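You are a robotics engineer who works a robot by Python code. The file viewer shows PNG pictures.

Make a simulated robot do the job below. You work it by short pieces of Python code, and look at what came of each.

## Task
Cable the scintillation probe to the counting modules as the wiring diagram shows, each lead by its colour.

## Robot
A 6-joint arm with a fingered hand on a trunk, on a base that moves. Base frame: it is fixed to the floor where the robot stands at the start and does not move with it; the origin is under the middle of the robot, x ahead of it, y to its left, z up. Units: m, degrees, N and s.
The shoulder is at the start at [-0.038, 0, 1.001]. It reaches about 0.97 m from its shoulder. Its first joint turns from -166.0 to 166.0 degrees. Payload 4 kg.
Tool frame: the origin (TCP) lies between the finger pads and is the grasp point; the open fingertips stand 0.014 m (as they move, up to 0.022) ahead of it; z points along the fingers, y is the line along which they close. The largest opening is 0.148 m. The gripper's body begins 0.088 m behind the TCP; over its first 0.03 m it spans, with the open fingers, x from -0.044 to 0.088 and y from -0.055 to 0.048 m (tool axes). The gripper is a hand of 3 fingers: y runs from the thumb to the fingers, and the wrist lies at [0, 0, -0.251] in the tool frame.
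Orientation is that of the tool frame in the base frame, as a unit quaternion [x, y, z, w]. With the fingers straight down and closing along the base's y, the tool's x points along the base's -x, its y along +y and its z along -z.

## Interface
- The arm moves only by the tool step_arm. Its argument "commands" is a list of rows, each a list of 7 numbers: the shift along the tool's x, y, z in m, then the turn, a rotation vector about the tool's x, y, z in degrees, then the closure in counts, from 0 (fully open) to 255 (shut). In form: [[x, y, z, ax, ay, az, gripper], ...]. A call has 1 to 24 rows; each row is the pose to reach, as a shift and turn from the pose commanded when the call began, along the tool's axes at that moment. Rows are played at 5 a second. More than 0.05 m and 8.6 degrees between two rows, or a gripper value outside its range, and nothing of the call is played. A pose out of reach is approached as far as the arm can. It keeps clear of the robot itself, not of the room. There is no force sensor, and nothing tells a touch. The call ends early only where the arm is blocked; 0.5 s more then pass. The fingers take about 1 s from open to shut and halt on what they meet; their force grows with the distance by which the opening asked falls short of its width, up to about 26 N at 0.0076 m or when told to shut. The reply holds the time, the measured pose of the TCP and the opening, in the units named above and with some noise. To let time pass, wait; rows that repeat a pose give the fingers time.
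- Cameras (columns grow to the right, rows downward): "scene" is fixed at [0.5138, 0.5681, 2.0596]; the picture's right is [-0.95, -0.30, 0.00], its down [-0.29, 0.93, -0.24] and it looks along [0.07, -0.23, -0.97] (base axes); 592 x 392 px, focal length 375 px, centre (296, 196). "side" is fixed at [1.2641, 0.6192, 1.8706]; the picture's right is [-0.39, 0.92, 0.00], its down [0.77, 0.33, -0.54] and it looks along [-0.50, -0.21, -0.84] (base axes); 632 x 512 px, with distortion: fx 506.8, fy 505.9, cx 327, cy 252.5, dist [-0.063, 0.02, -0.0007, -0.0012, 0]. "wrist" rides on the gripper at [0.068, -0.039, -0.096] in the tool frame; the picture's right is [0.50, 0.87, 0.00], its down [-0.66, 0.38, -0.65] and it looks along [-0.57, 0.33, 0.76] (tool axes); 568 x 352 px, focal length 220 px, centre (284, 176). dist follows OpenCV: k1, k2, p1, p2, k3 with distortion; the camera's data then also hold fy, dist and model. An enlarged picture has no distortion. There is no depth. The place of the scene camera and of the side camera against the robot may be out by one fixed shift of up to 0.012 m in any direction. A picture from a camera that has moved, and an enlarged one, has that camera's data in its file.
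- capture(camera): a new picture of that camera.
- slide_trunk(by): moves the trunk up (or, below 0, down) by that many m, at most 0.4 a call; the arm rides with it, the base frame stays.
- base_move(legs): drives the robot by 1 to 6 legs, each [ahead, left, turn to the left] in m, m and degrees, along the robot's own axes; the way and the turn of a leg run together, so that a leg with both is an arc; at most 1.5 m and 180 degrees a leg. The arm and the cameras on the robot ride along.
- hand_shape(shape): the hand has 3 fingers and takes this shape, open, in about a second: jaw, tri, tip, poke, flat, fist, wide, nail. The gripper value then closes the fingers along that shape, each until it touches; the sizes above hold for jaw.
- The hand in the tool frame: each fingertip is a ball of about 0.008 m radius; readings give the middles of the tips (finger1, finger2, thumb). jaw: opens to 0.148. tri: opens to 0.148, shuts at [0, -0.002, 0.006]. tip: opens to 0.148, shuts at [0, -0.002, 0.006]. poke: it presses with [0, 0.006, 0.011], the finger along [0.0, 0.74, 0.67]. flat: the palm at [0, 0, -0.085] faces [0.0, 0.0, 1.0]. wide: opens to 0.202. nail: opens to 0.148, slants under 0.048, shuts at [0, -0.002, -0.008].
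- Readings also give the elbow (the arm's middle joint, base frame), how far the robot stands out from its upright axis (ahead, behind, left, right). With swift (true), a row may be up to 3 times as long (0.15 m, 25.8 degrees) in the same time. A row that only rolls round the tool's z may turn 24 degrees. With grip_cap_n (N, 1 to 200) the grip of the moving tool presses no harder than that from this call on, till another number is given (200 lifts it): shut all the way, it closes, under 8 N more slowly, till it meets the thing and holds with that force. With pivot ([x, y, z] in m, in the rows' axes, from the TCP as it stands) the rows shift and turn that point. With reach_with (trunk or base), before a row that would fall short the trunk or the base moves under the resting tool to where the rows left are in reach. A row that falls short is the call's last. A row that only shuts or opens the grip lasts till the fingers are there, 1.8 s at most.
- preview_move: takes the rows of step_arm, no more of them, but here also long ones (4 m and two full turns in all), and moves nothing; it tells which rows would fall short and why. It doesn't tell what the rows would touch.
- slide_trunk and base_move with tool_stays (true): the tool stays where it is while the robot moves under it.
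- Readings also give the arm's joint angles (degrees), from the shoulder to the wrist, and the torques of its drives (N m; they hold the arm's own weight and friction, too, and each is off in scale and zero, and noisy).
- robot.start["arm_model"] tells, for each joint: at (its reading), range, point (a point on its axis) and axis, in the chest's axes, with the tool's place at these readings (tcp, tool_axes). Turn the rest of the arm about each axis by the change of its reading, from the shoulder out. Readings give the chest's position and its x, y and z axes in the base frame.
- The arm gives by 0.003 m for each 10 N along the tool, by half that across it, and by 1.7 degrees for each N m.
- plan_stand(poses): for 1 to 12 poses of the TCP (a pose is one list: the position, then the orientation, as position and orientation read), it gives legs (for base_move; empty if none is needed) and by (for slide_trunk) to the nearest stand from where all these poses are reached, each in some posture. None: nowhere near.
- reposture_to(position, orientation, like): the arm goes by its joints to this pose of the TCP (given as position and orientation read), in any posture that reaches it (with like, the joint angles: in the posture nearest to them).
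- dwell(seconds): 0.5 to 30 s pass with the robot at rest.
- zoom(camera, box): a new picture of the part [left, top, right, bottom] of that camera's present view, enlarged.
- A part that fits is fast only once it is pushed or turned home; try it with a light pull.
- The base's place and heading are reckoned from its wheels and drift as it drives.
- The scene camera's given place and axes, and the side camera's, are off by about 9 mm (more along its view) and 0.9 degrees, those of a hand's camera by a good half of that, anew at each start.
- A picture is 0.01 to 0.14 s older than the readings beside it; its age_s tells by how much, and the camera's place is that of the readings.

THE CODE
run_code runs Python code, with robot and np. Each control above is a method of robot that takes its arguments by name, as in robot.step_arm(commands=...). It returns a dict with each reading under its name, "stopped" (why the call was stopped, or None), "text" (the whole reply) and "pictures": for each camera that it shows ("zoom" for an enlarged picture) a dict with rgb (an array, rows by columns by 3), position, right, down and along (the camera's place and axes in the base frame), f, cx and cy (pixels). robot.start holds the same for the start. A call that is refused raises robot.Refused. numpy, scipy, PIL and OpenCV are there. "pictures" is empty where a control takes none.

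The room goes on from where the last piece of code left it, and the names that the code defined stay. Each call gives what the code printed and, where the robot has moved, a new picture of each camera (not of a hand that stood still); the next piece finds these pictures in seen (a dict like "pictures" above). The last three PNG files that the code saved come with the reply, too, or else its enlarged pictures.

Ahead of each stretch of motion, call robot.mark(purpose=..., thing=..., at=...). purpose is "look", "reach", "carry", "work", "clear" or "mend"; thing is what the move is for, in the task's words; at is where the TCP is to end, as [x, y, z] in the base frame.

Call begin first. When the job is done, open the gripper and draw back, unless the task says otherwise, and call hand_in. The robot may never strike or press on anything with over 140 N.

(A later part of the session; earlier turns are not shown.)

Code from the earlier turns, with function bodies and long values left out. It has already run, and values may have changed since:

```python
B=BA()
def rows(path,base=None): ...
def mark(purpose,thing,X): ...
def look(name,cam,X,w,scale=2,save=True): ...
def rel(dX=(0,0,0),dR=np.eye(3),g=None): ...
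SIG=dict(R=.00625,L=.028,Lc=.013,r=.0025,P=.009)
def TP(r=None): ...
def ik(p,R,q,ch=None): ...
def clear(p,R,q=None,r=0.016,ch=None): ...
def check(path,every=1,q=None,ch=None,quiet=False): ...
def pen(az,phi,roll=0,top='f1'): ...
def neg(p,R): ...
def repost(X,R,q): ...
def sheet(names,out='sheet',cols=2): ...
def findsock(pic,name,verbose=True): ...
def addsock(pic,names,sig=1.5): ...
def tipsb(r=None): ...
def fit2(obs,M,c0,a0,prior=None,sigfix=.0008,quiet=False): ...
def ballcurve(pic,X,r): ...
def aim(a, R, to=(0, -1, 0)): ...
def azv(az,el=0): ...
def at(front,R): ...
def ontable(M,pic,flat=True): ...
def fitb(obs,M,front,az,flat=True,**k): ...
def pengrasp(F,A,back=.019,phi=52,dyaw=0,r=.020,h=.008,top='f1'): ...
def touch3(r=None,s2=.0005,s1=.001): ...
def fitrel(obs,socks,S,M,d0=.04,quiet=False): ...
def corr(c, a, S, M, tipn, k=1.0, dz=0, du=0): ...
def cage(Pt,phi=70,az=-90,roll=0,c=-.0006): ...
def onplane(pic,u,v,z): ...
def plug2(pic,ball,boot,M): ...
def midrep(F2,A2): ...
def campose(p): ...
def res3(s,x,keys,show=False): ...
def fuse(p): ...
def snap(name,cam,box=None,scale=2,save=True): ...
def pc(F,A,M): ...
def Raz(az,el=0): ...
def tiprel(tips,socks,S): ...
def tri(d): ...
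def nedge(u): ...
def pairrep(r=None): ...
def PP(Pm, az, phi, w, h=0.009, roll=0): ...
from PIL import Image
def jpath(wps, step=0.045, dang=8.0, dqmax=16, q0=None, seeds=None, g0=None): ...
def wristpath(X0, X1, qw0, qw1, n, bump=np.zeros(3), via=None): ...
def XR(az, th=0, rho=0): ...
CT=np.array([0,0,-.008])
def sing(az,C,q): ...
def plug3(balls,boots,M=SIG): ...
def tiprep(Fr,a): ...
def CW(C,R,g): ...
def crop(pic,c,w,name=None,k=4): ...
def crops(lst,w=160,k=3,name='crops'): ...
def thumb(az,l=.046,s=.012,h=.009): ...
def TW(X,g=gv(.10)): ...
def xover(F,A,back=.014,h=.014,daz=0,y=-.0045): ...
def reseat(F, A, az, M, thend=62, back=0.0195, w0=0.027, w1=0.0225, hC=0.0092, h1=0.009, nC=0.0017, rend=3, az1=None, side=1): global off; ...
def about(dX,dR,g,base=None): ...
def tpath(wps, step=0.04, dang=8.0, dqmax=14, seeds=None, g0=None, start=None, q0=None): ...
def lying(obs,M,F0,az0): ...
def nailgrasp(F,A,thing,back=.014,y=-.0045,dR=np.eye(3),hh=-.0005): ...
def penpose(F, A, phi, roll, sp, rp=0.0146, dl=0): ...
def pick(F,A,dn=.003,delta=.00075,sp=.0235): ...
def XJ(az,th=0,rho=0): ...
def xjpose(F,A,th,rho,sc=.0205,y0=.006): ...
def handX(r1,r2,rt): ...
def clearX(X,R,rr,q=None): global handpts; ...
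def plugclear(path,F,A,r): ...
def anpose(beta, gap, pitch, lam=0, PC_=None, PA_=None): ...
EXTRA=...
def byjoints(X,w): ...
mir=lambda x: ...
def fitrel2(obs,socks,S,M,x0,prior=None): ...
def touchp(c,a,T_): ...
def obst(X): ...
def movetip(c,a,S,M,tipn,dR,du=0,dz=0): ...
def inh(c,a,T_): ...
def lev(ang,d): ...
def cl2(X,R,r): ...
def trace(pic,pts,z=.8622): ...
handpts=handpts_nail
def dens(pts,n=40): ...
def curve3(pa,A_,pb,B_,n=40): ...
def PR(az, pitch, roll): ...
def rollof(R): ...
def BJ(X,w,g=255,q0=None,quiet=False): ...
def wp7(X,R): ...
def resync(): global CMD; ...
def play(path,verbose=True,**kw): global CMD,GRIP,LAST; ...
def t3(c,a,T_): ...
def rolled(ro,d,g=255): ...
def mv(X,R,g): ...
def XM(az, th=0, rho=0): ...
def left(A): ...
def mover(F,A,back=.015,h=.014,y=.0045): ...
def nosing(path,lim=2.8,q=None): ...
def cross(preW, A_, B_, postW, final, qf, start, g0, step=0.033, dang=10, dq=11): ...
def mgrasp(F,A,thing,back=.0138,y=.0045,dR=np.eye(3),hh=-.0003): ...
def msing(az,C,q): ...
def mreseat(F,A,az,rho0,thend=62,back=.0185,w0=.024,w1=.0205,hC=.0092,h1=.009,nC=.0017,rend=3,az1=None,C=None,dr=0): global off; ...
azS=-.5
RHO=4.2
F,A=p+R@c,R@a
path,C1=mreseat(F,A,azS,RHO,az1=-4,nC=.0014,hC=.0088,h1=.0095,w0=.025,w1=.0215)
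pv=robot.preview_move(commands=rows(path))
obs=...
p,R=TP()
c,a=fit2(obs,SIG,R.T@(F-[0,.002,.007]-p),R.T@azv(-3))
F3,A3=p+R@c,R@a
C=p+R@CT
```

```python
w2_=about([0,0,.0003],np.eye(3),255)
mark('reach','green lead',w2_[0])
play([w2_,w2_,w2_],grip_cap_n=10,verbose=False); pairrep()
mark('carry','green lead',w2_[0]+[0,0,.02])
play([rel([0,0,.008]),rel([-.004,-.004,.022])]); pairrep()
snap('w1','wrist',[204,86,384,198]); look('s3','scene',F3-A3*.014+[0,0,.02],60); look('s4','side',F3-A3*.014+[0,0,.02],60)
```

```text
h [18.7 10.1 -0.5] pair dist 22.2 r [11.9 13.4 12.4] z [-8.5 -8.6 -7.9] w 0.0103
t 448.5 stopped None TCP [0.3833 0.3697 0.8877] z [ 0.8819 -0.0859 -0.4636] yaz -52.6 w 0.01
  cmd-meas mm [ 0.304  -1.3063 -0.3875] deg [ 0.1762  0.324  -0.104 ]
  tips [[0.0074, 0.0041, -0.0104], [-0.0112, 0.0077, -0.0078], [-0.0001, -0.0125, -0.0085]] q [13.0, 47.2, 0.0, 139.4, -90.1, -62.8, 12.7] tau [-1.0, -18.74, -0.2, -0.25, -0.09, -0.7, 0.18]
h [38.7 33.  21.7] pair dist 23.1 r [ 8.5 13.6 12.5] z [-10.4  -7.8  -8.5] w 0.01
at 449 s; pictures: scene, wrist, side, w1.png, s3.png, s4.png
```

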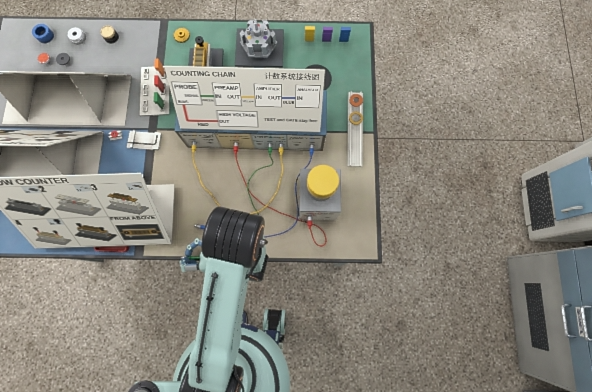

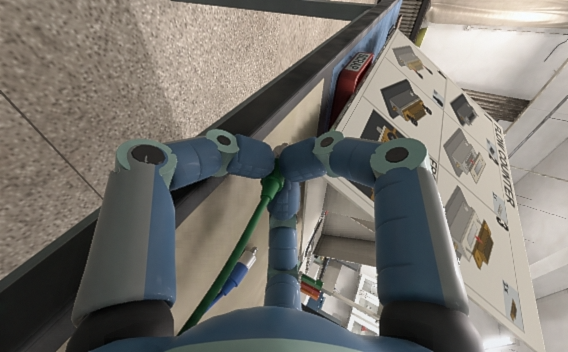

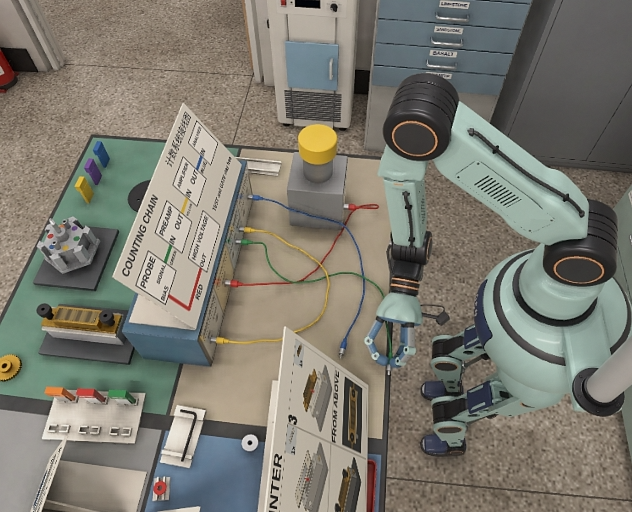

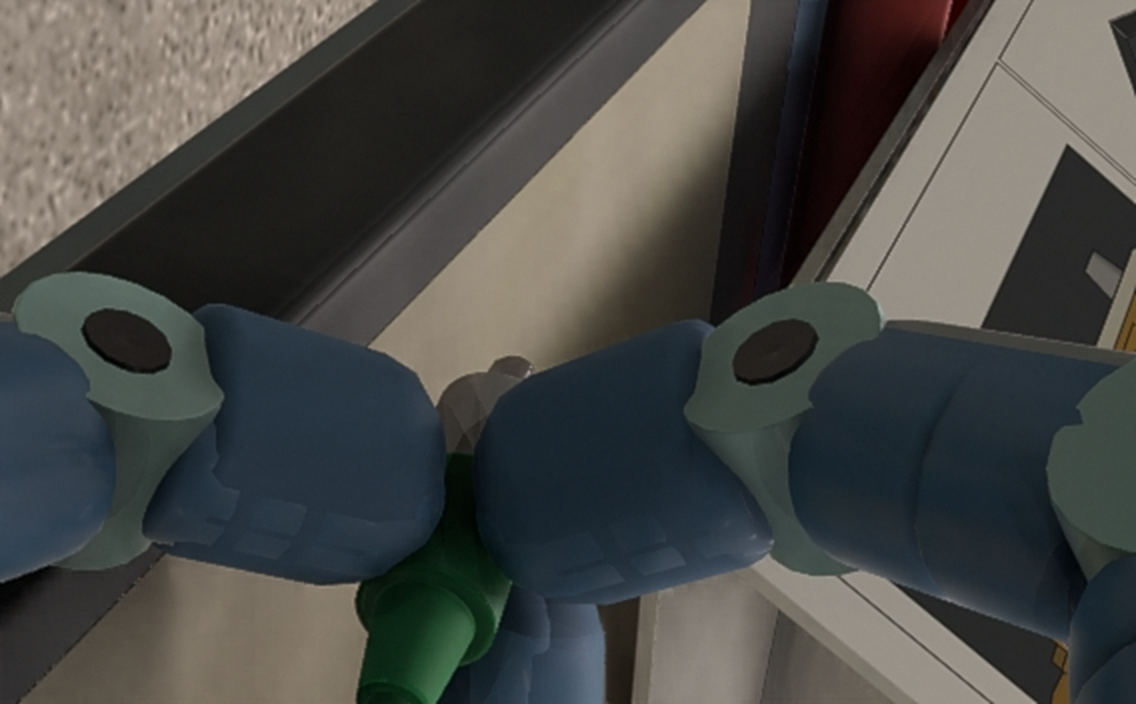

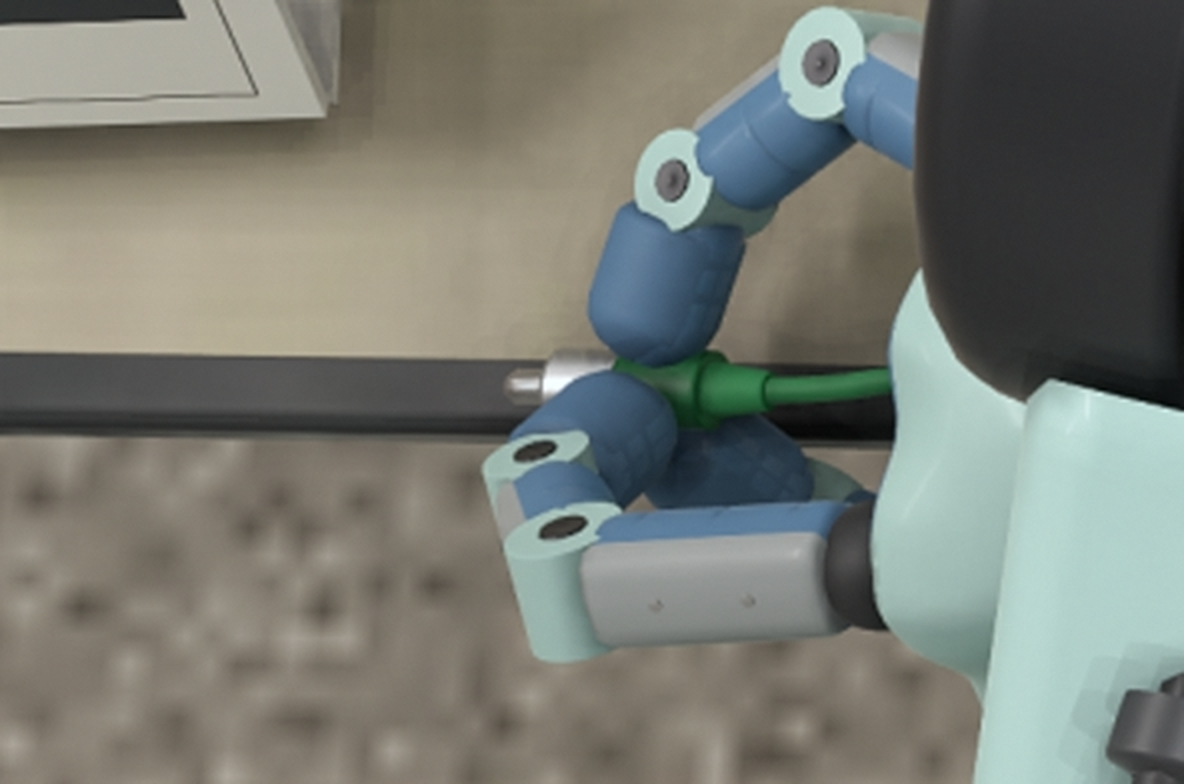

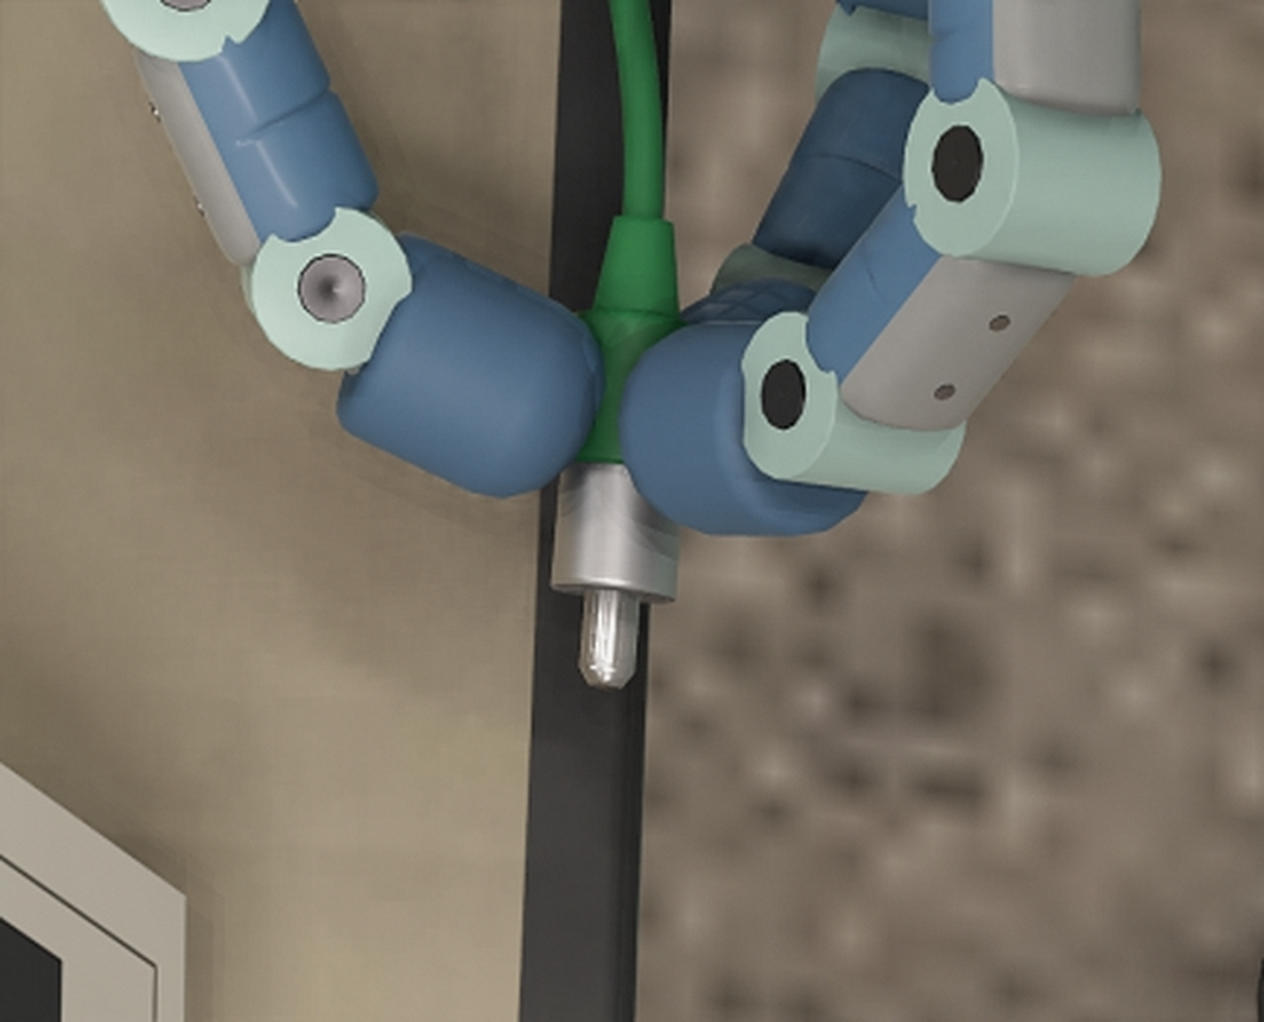

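```python
obs=[('w1','body',357,595),('w1','body',440,400),('w1','body',497,632),('w1','body',511,590),('w1','ball',511,381),('w1','col',461,454),('w1','rear',420,566),('w1','front',470,374),
     ('s3','body',560,350),('s3','body',710,350),('s3','body',690,428),('s3','ball',520,386),('s3','rear',697,392),('s3','front',542,380),
     ('s4','body',560,480),('s4','body',552,575),('s4','body',677,590),('s4','ball',606,662),('s4','col',600,464),('s4','front',612,588)]
PC,PA=fit2(obs,SIG,[0,0,.01],[.1,.1,1],touch3()); print('off z',np.degrees(np.arccos(PA[2])))
SS=B.X('signal'); print(SS)
look('s1','scene',[0,.28,.88],100); look('s2','side',[0,.28,.88],110)
```

```text
tool: front [-0.5  1.3 11.5] axis [0.182 0.162 0.97 ] | bench front [0.3942 0.3676 0.8834] tip [0.4027 0.3676 0.8812] az -0.2 el -14.4
 res [-0.7 -0.4 -0.3 -0.2 -0.5  1.6 -0.8 -1.4  1.5 -0.5 -1.1 -0.5 -0.8 -0.2 -1.7 -1.6 -1.6 -1.4 -0.6 -0.2 -0.2  0.7 -0.4 -0.5  0.2  0.3  0.4  1.5  1.8  0.5 -0.2  0.1  1.1  1.7]
   f1 along -19.3 dist 13.2 height 10.7
   f2 along -19.6 dist 11.9 height 4.9
   th along -21.5 dist 11.2 height -6.9
off z 14.108043674562452
[-0.0505  0.2363  0.9139]
at 449 s; pictures: s1.png, s2.png
```

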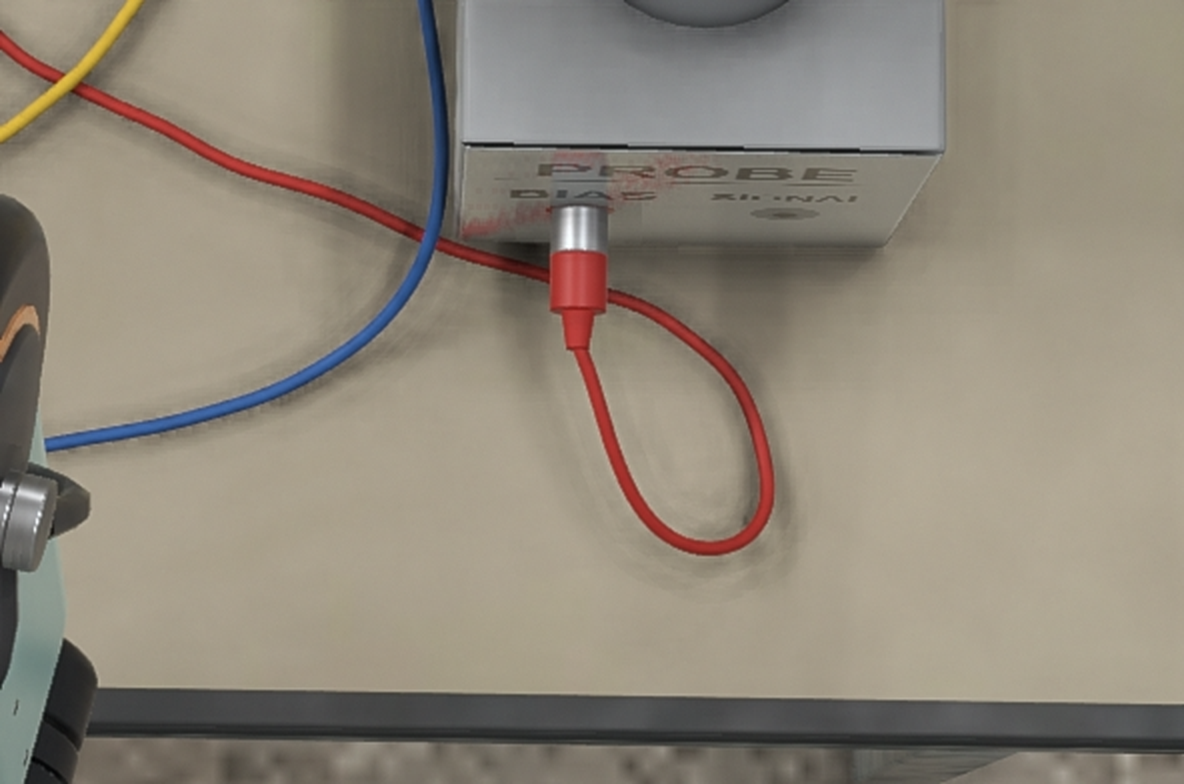

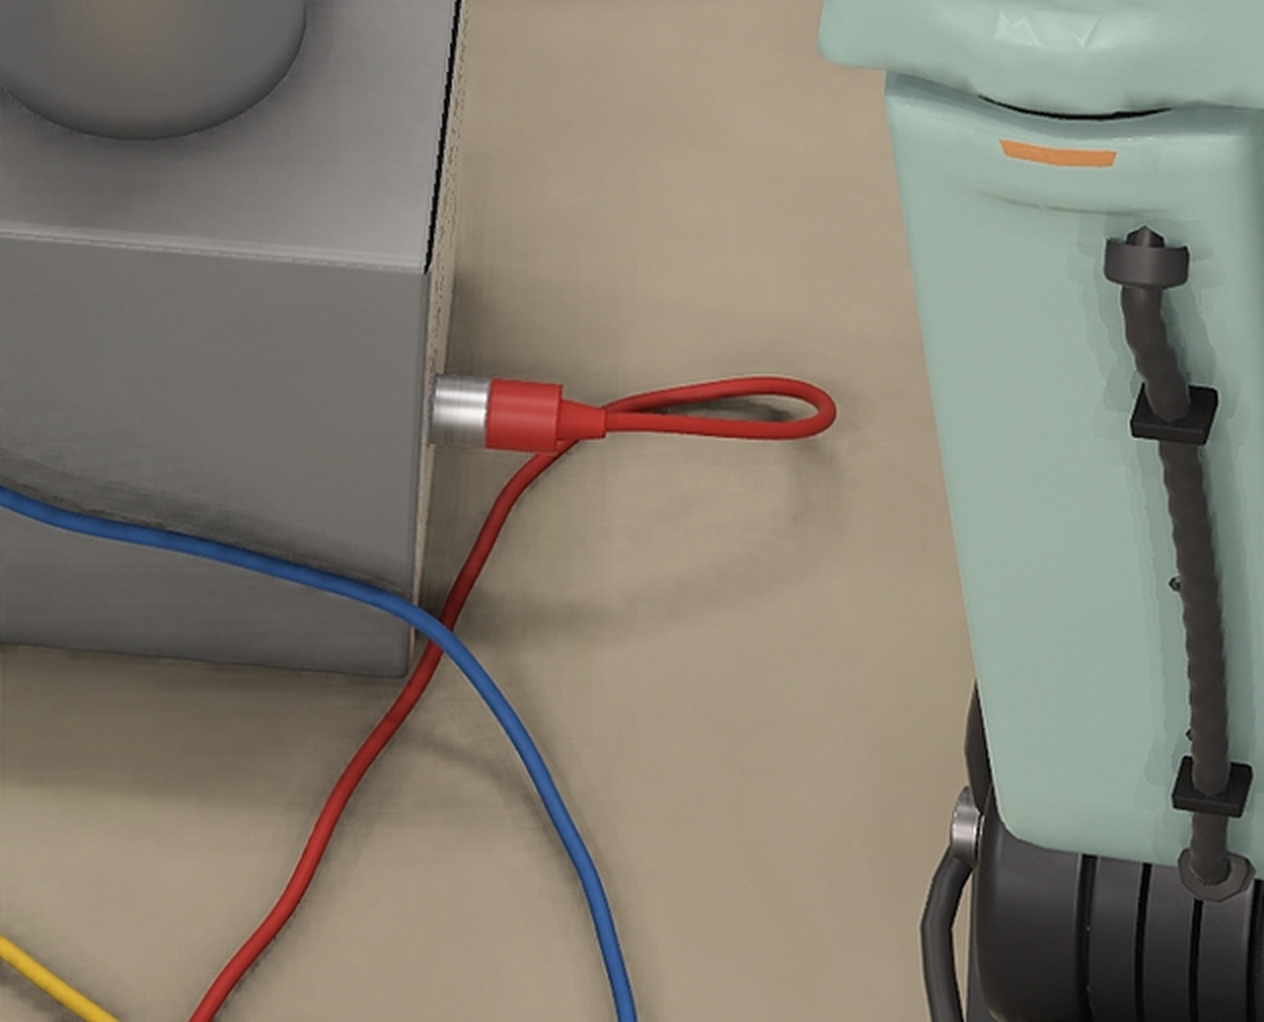

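```python
RU=curve3('s2',[(606,422),(680,427),(760,433),(810,428),(829,411)],'s1',[(578,350),(598,400),(615,455),(640,505),(675,540),(700,548),(720,547)],14)
RL=curve3('s2',[(825,400),(810,391),(770,384),(700,392),(640,404)],'s1',[(720,547),(750,533),(767,495),(760,440),(738,385),(690,335),(640,303)],12)
print(RU.round(3)[::2],RL.round(3)[::2])
SB=B.X('bias'); EXTRA['rplug']=(np.array([SB+[0,n_,0] for n_ in np.arange(.004,.032,.004)]),.0075); EXTRA['rup']=(RU,.0023); EXTRA['rlow']=(RL,.0023)
for roll in (-30,-15,0,10,20,30,40):
    RI=aim(PA,pen(-90,80,roll)); XI=SS-RI@PC
    qI,e=ik(XI,RI,np.array([55,50,135,-60,-80,60.]))
    T_=handpts(.013); Xp=XI+T_[0]@RI.T; kn=Xp[26+8]
    print(roll,np.round(rollof(RI)),qI.round(0),'thumb knuckle',kn.round(3),{k:v for k,v in clear(XI,RI,qI,.013).items() if v[0]<25})
```

```text
[[ 0.004  0.273  0.915]
 [ 0.     0.281  0.911]
 [-0.003  0.288  0.907]
 [-0.006  0.296  0.904]
 [-0.009  0.304  0.9  ]
 [-0.014  0.312  0.895]
 [-0.037  0.32   0.87 ]] [[-0.036  0.321  0.879]
 [-0.046  0.314  0.871]
 [-0.05   0.306  0.866]
 [-0.049  0.299  0.864]
 [-0.048  0.292  0.862]
 [-0.047  0.284  0.861]]
-30 [-81.  11. -31.] [ 59.  57. 123. -67. -85.  90.] thumb knuckle [-0.     0.291  0.924] {'table': (4, 'f150'), 'probe': (4, 'f30'), 'rplug': (0, 'f270'), 'rup': (0, 'f270')}
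-15 [-84.  13. -16.] [ 58.  55. 126. -63. -84.  74.] thumb knuckle [0.001 0.291 0.91 ] {'table': (15, 'f150'), 'probe': (4, 'f30'), 'rplug': (-1, 'f270'), 'rup': (-11, 'f270')}
0 [-87.  14.  -0.] [ 57.  54. 129. -58. -83.  58.] thumb knuckle [-0.002  0.291  0.897] {'probe': (4, 'f30'), 'rplug': (5, 'f270'), 'rup': (-10, 'f270')}
10 [-90.  14.  10.] [ 56.  54. 130. -54. -84.  46.] thumb knuckle [-0.006  0.291  0.889] {'table': (18, 'f270'), 'probe': (4, 'f30'), 'rplug': (11, 'f270'), 'rup': (-9, 'f270'), 'rlow': (19, 'f270')}
20 [-92.  14.  20.] [ 54.  54. 132. -51. -85.  35.] thumb knuckle [-0.011  0.291  0.881] {'table': (10, 'f270'), 'probe': (4, 'f30'), 'rplug': (18, 'f270'), 'rup': (-9, 'f270'), 'rlow': (13, 'f270')}
30 [-95.  13.  31.] [ 53.  55. 133. -47. -87.  24.] thumb knuckle [-0.017  0.291  0.875] {'table': (4, 'f270'), 'probe': (4, 'f30'), 'rplug': (24, 'f270'), 'rup': (-10, 'f270'), 'rlow': (7, 'f270')}
40 [-97.  12.  41.] [ 52.  55. 134. -44. -90.  13.] thumb knuckle [-0.024  0.291  0.87 ] {'table': (-1, 'f270'), 'probe': (4, 'f30'), 'rplug': (24, 'f30'), 'rup': (-6, 'f270'), 'rlow': (1, 'f270')}
at 449 s; pictures: none, as the robot has not moved
```

```python
RI=aim(PA,pen(-90,80,18)); XI=SS+[0,SIG['P']+.007,0]-RI@PC; p,R=TP(); print(np.round(rollof(R)),np.round(rollof(RI)))
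wps=[mv([.345,.345,.945],PR(-14,30,22),255),mv([.23,.31,.995],PR(-33,33,17),255),mv([.09,.305,1.0],PR(-57,31,17),255),mv([-.05,.30,.975],PR(-80,23,18),255),(XI+[-.028,.008,.022],PR(-91,16,20),255),(XI+[-.017,.003,.004],RI,255),(XI,RI,255)]
path=tpath(wps,step=.03,dang=7.5,dqmax=10); check(path,every=2); pv=robot.preview_move(commands=rows(path[:24])); print(pv['text'][:200])
for i in range(len(path)):
    c_={k:v for k,v in clear(path[i][0],path[i][1],None,.013).items() if v[0]<20}
    if c_: print(i,path[i][0].round(3),c_)
```

```text
[-6. 28. 34.] [-92.  14.  18.]
0 [0.379 0.364 0.9  ] [ 13.  44. 140. -90. -62.  18.] dq 5 
2 [0.345 0.345 0.945] [ 19.  34. 144. -92. -62.  34.] dq 7 
4 [0.299 0.326 0.975] [ 26.  27. 144. -95. -61.  45.] dq 5 
6 [0.245 0.312 0.993] [ 34.  23. 143. -96. -61.  52.] dq 4 
8 [0.186 0.308 0.998] [ 42.  23. 143. -96. -61.  54.] dq 4 
10 [0.128 0.306 1.   ] [ 50.  24. 142. -93. -62.  54.] dq 4 
12 [0.069 0.304 0.999] [ 57.  27. 140. -90. -64.  54.] dq 3 
14 [0.01  0.303 0.992] [ 62.  31. 137. -86. -66.  53.] dq 2 
16 [-0.046  0.3    0.977] [ 65.  38. 134. -78. -70.  50.] dq 5 
18 [-0.077  0.272  0.94 ] [ 61.  49. 131. -60. -79.  40.] dq 9 
20 [-0.049  0.263  0.916] [ 57.  54. 133. -54. -86.  36.] dq 2 
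rows 21 max dq 9 {'table': (12, 'f270', 20), 'bin': (256, 'f30', 20), 'diag': (266, 'f30', 20), 'probe': (19, 'f30', 20), 'sign': (55, 'f150', 0), 'green': (251, 'f150', 7), 'gcord': (123, 'f150', 8), 'blue': (216, 'f30', 20), 'bcord': (62, 'f270', 20), 'yellow': (264, 'f30', 20), 'red': (240, 'f150', 4), 'yfar': (264, 'f150', 1), 'rplug': (22, 'f270', 20), 'rup': (-7, 'f270', 20), 'rlow': (3, 'f270', 19)}
every row is in reach
fingertips at the last pose, as now bent (base frame): [[0.496, 0.393, 0.926], [0.48, 0.389, 0.915], [0.5, 0.397, 0.908]]
0 [0.379 0.364 0.9  ] {'table': (13, 'f270')}
18 [-0.077  0.272  0.94 ] {'rup': (12, 'f270'), 'rlow': (15, 'f270')}
19 [-0.062  0.265  0.918] {'table': (14, 'f270'), 'rup': (-6, 'f270'), 'rlow': (3, 'f270')}
20 [-0.049  0.263  0.916] {'table': (12, 'f270'), 'probe': (19, 'f30'), 'rup': (-7, 'f270'), 'rlow': (12, 'f270')}
at 449 s; pictures: scene, wrist, side
```

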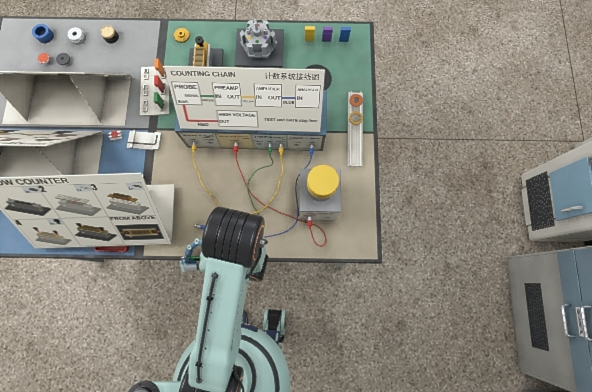

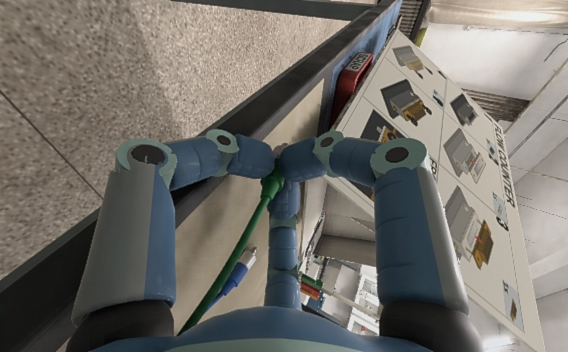

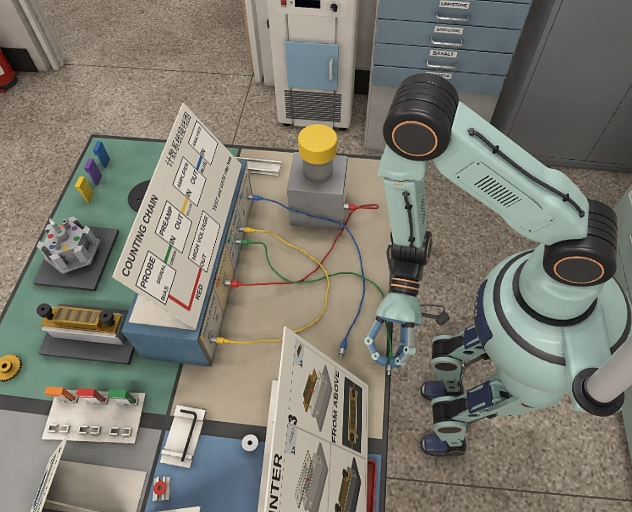

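```python
look('sb','side',SS+[0,.025,0],70); look('ca','scene',SS+[0,.03,0],60); Image.open('ca.png').save('ca0.png'); Image.open('sb.png').save('sb0.png')
PATH=path; mark('carry','green lead',XI); play(PATH[:16]); look('s2','side',[.08,.26,.92],240); look('s1','scene',[.08,.26,.92],160)
```

```text
t 452.3 stopped None TCP [-0.0183  0.301   0.9866] z [ 0.2497 -0.8658 -0.4337] yaz -138.1 w 0.0089
  cmd-meas mm [ 0.0044  1.2652 -0.5542] deg [0.2448 0.1114 0.0442]
  tips [[0.0069, 0.0043, -0.0099], [-0.0112, 0.0077, -0.0078], [0.0006, -0.0131, -0.0085]] q [64.1, 34.0, 0.0, 135.0, -83.0, -68.0, 52.0] tau [0.93, -17.74, -0.6, -2.03, 0.48, -0.6, 0.07]
at 452 s; pictures: scene, wrist, side, sb0.png, s2.png, s1.png
```

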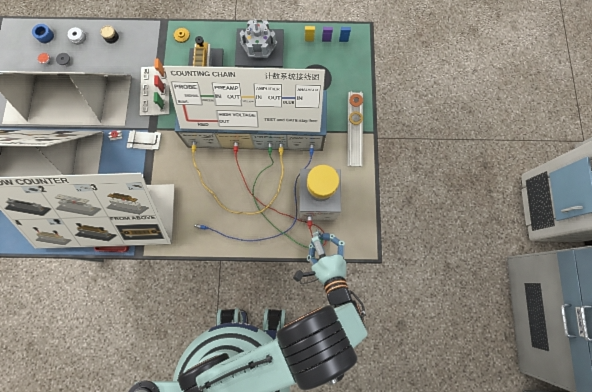

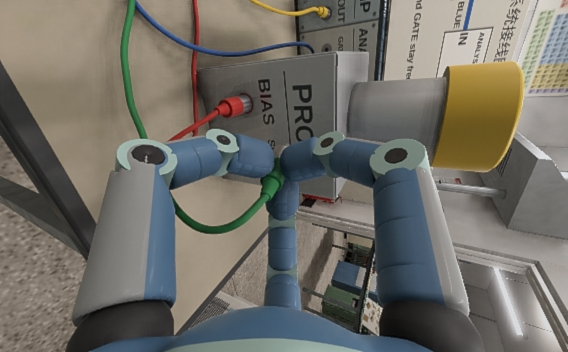

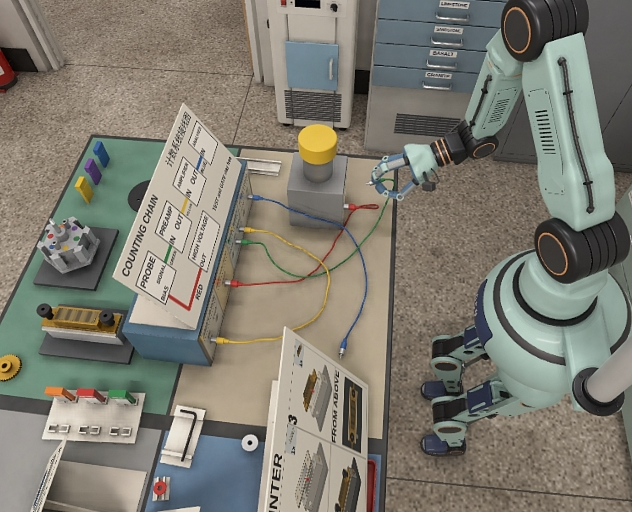

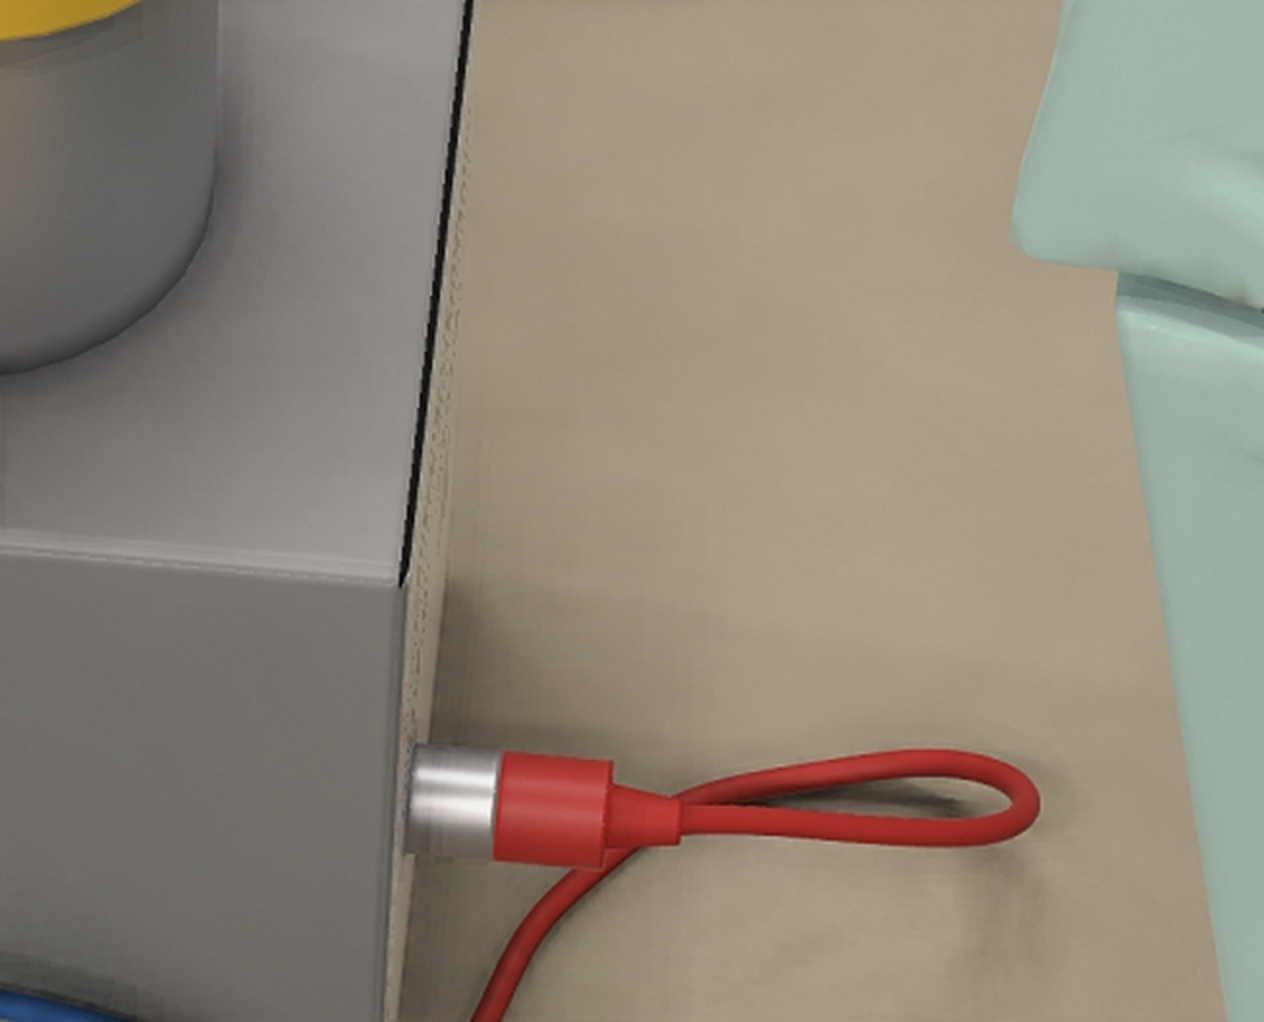

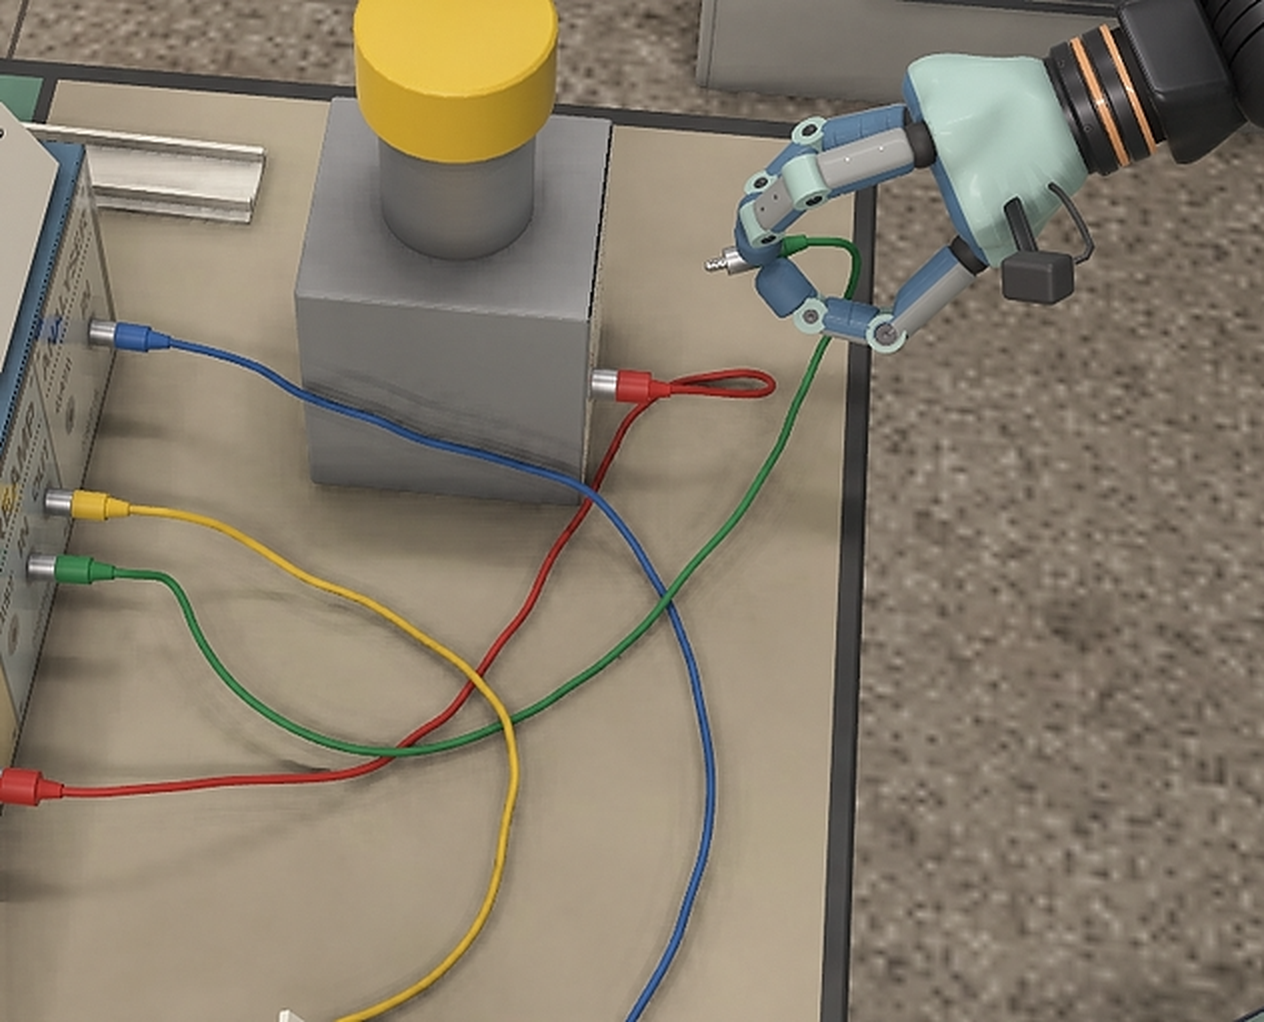

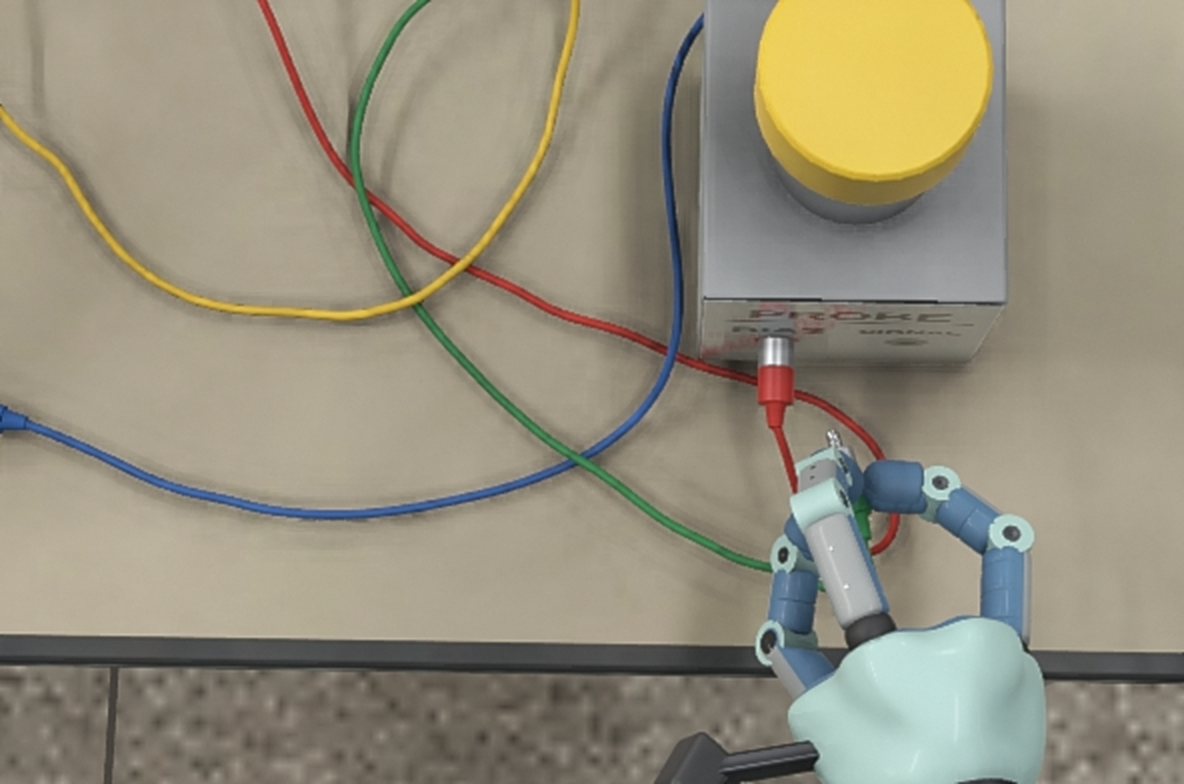

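```python
path=tpath(wps[3:],step=.02,dang=5,dqmax=8); check(path,every=30)
mark('carry','green lead',XI); play(path)
snap('wb','wrist',[214,86,374,185]); look('sb','side',SS+[0,.025,0],70); look('ca','scene',SS+[0,.03,0],60)
```

```text
0 [-0.028  0.302  0.984] [ 65.  35. 135. -82. -68.  51.] dq 1 
7 [-0.049  0.263  0.916] [ 57.  54. 133. -54. -86.  36.] dq 1 
rows 8 max dq 6 {'table': (12, 'f270', 7), 'bin': (256, 'f30', 7), 'diag': (266, 'f30', 7), 'probe': (19, 'f30', 7), 'sign': (377, 'cam', 7), 'green': (276, 'f30', 7), 'gcord': (138, 'f270', 7), 'blue': (216, 'f30', 7), 'bcord': (62, 'f270', 7), 'yellow': (264, 'f30', 7), 'red': (344, 'f270', 7), 'yfar': (449, 'cam', 7), 'rplug': (22, 'f270', 7), 'rup': (-8, 'f270', 6), 'rlow': (3, 'f270', 5)}
t 454.3 stopped None TCP [-0.048   0.2633  0.9163] z [-0.0276 -0.9699 -0.2418] yaz -166.4 w 0.0094
  cmd-meas mm [-0.8662 -0.0098 -0.2434] deg [0.0201 0.0951 0.0014]
  tips [[0.0064, 0.0042, -0.0097], [-0.0112, 0.0077, -0.0078], [0.0005, -0.0134, -0.0091]] q [56.9, 54.2, 0.0, 132.9, -53.8, -85.9, 36.1] tau [0.21, -21.09, -0.27, -0.67, 0.01, -0.79, 0.04]
at 454 s; pictures: scene, wrist, side, wb.png, sb.png, ca.png
```

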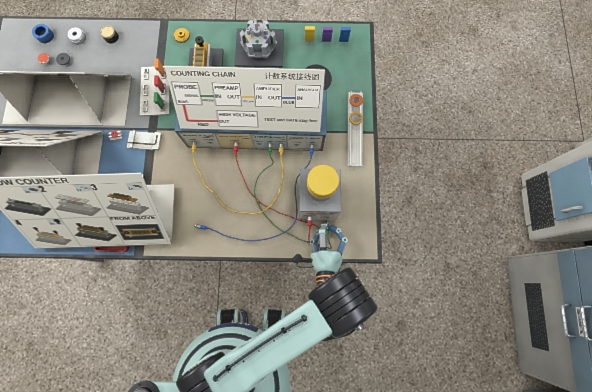

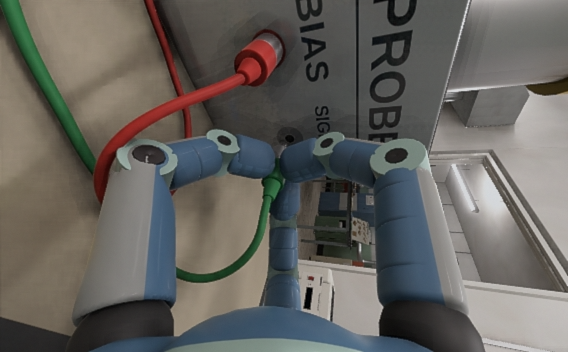

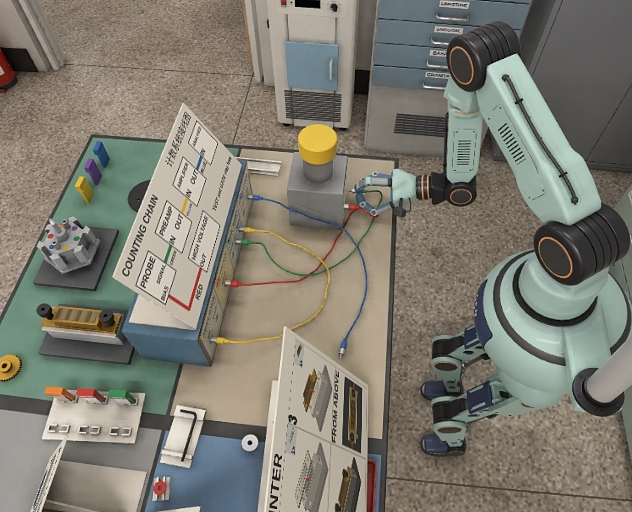

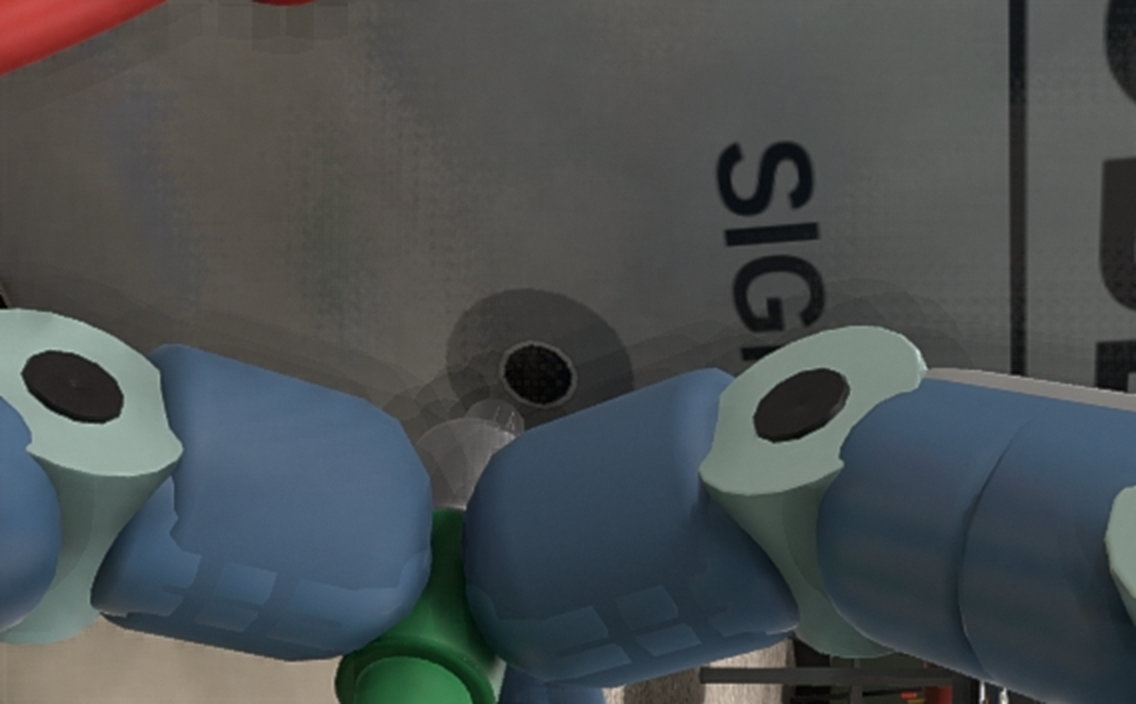

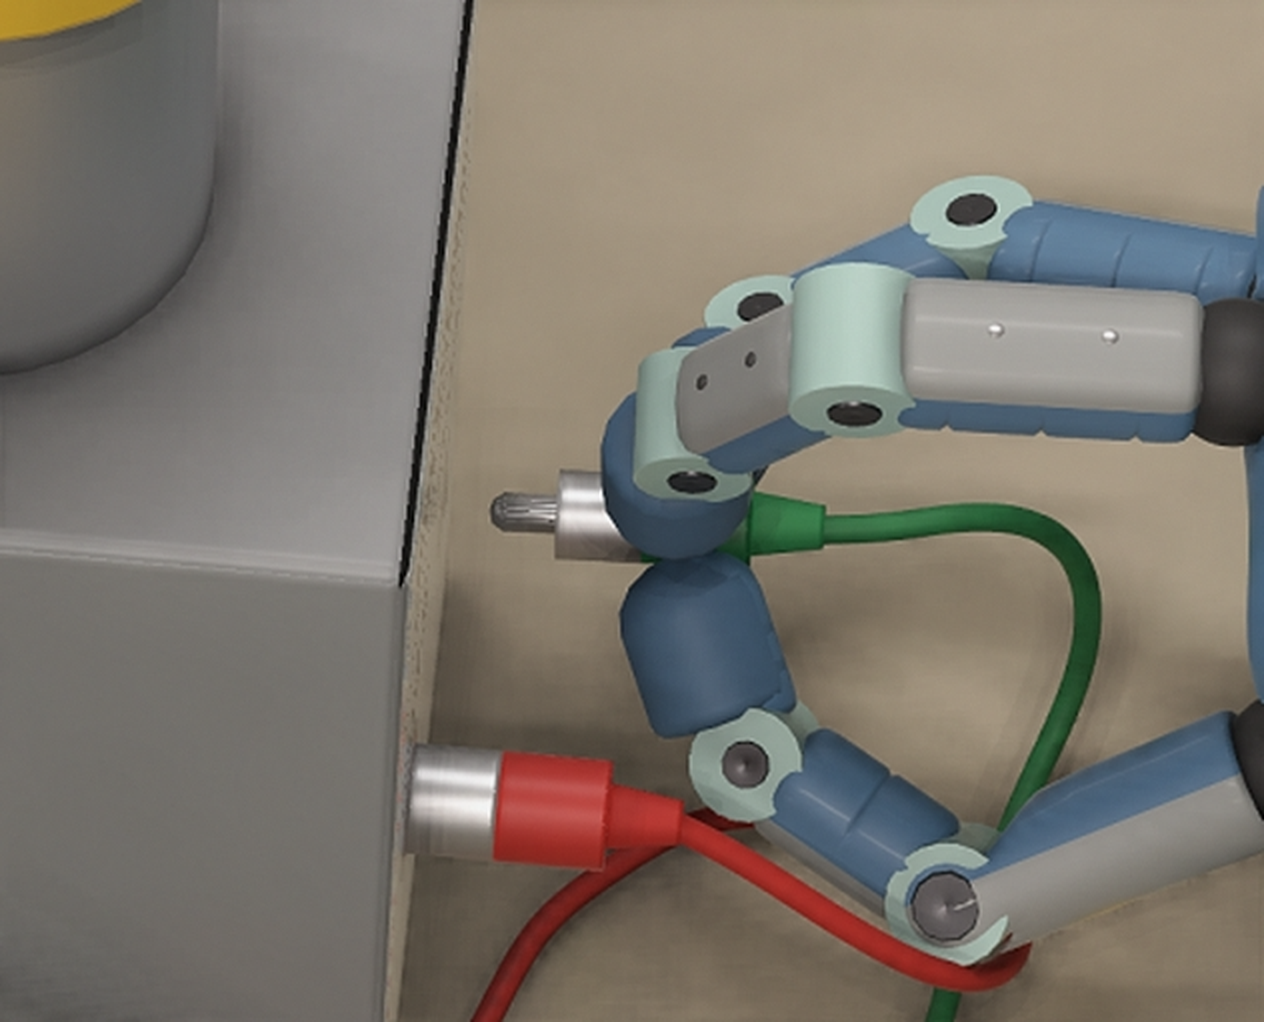

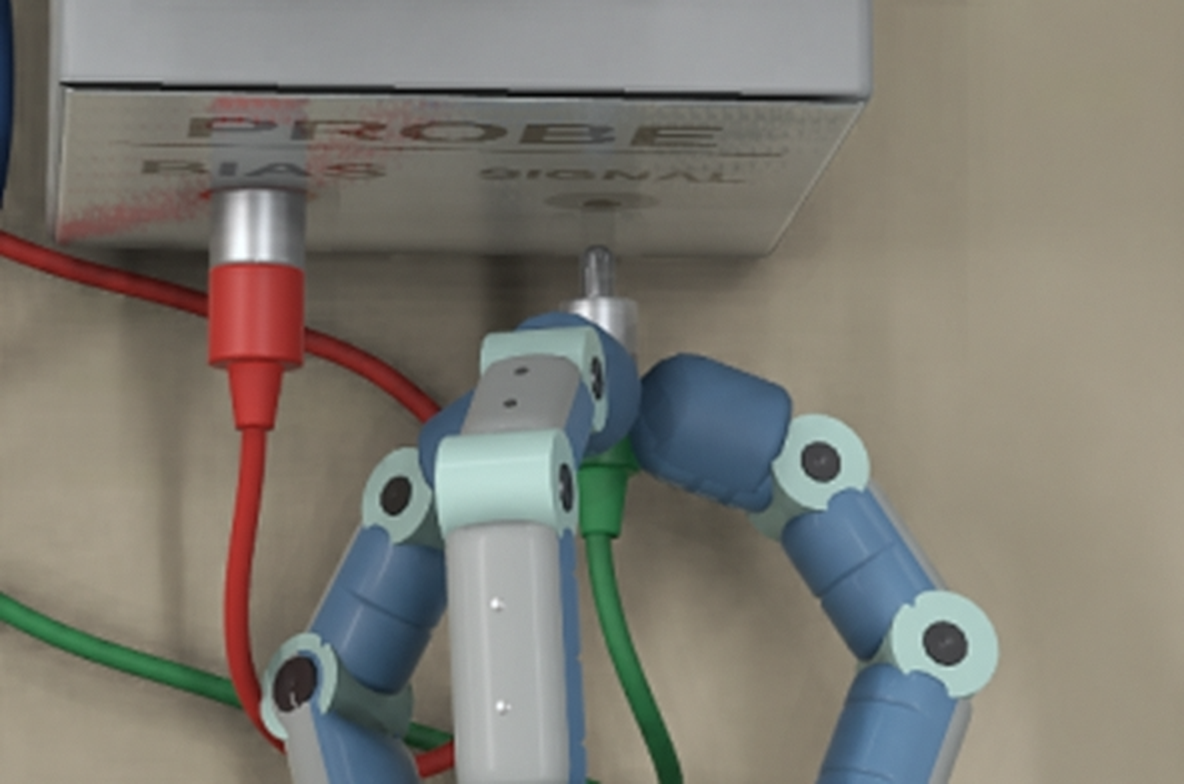

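```python
import inspect
obs=[('wb','ball',495,427),('wb','col',449,509),('wb','rear',415,643),('wb','front',462,418),('wb','body',336,680),('wb','body',502,672),
('sb','ball',509,511),('sb','front',557,515),('sb','rear',750,523),('sb','boot',823,526),('sb','body',575,471),('sb','body',575,559),
('ca','ball',598,261),('ca','front',600,298),('ca','rear',607,465),('ca','boot',600,535),('ca','body',637,320)]
socks={'wb':(SS,(538,374)),'ca':(SS,(601,202))}
c,a,PC,PA=fitrel2(obs,socks,SS,SIG,[0,.016,0,-90,0],t3)
tiprel({'wb':(495,427),'ca':(598,261)},{'wb':(538,374),'ca':(601,202)},SS)
snap('wb2','wrist',[214,86,374,185]); look('sb2','side',SS+[0,.025,0],70); look('ca2','scene',SS+[0,.03,0],60)
```

```text
rel front [ 0.4 15.6 -1.7] tip [ 0.5  6.8 -2.1] az -88.9 el -2.5 sd [0.1 0.1 0.2 0.3 0.4] offs {'wb': array([ 0.3,  0.1, -0.9]), 'ca': array([-0.2,  0.1,  0. ])}
 res [-0.9  0.8 -0.3 -0.7  0.1 -0.9 -1.3 -0.9 -0.1  0.6  0.1 -1.4  0.4 -0.1  1.   0.1 -1.2 -0.1  0.7  0.7 -0.2 -2.4  0.1 -0.9  1.1 -0.1 -0.3  1.3 -0.5  0.2]
 tool [-1.7  0.1 13. ] [0.167 0.117 0.979] to z 11.8
   f1 along -20.3 toward tips -13.5 lateral -1.3;   f2 along -21.0 toward tips -0.9 lateral 11.7;   th along -22.8 toward tips 1.3 lateral -12.3;
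ball rel [ 0.4  9.  -2. ] sd [0.9 1.  1.2]
at 454 s; pictures: wb2.png, sb2.png, ca2.png
```

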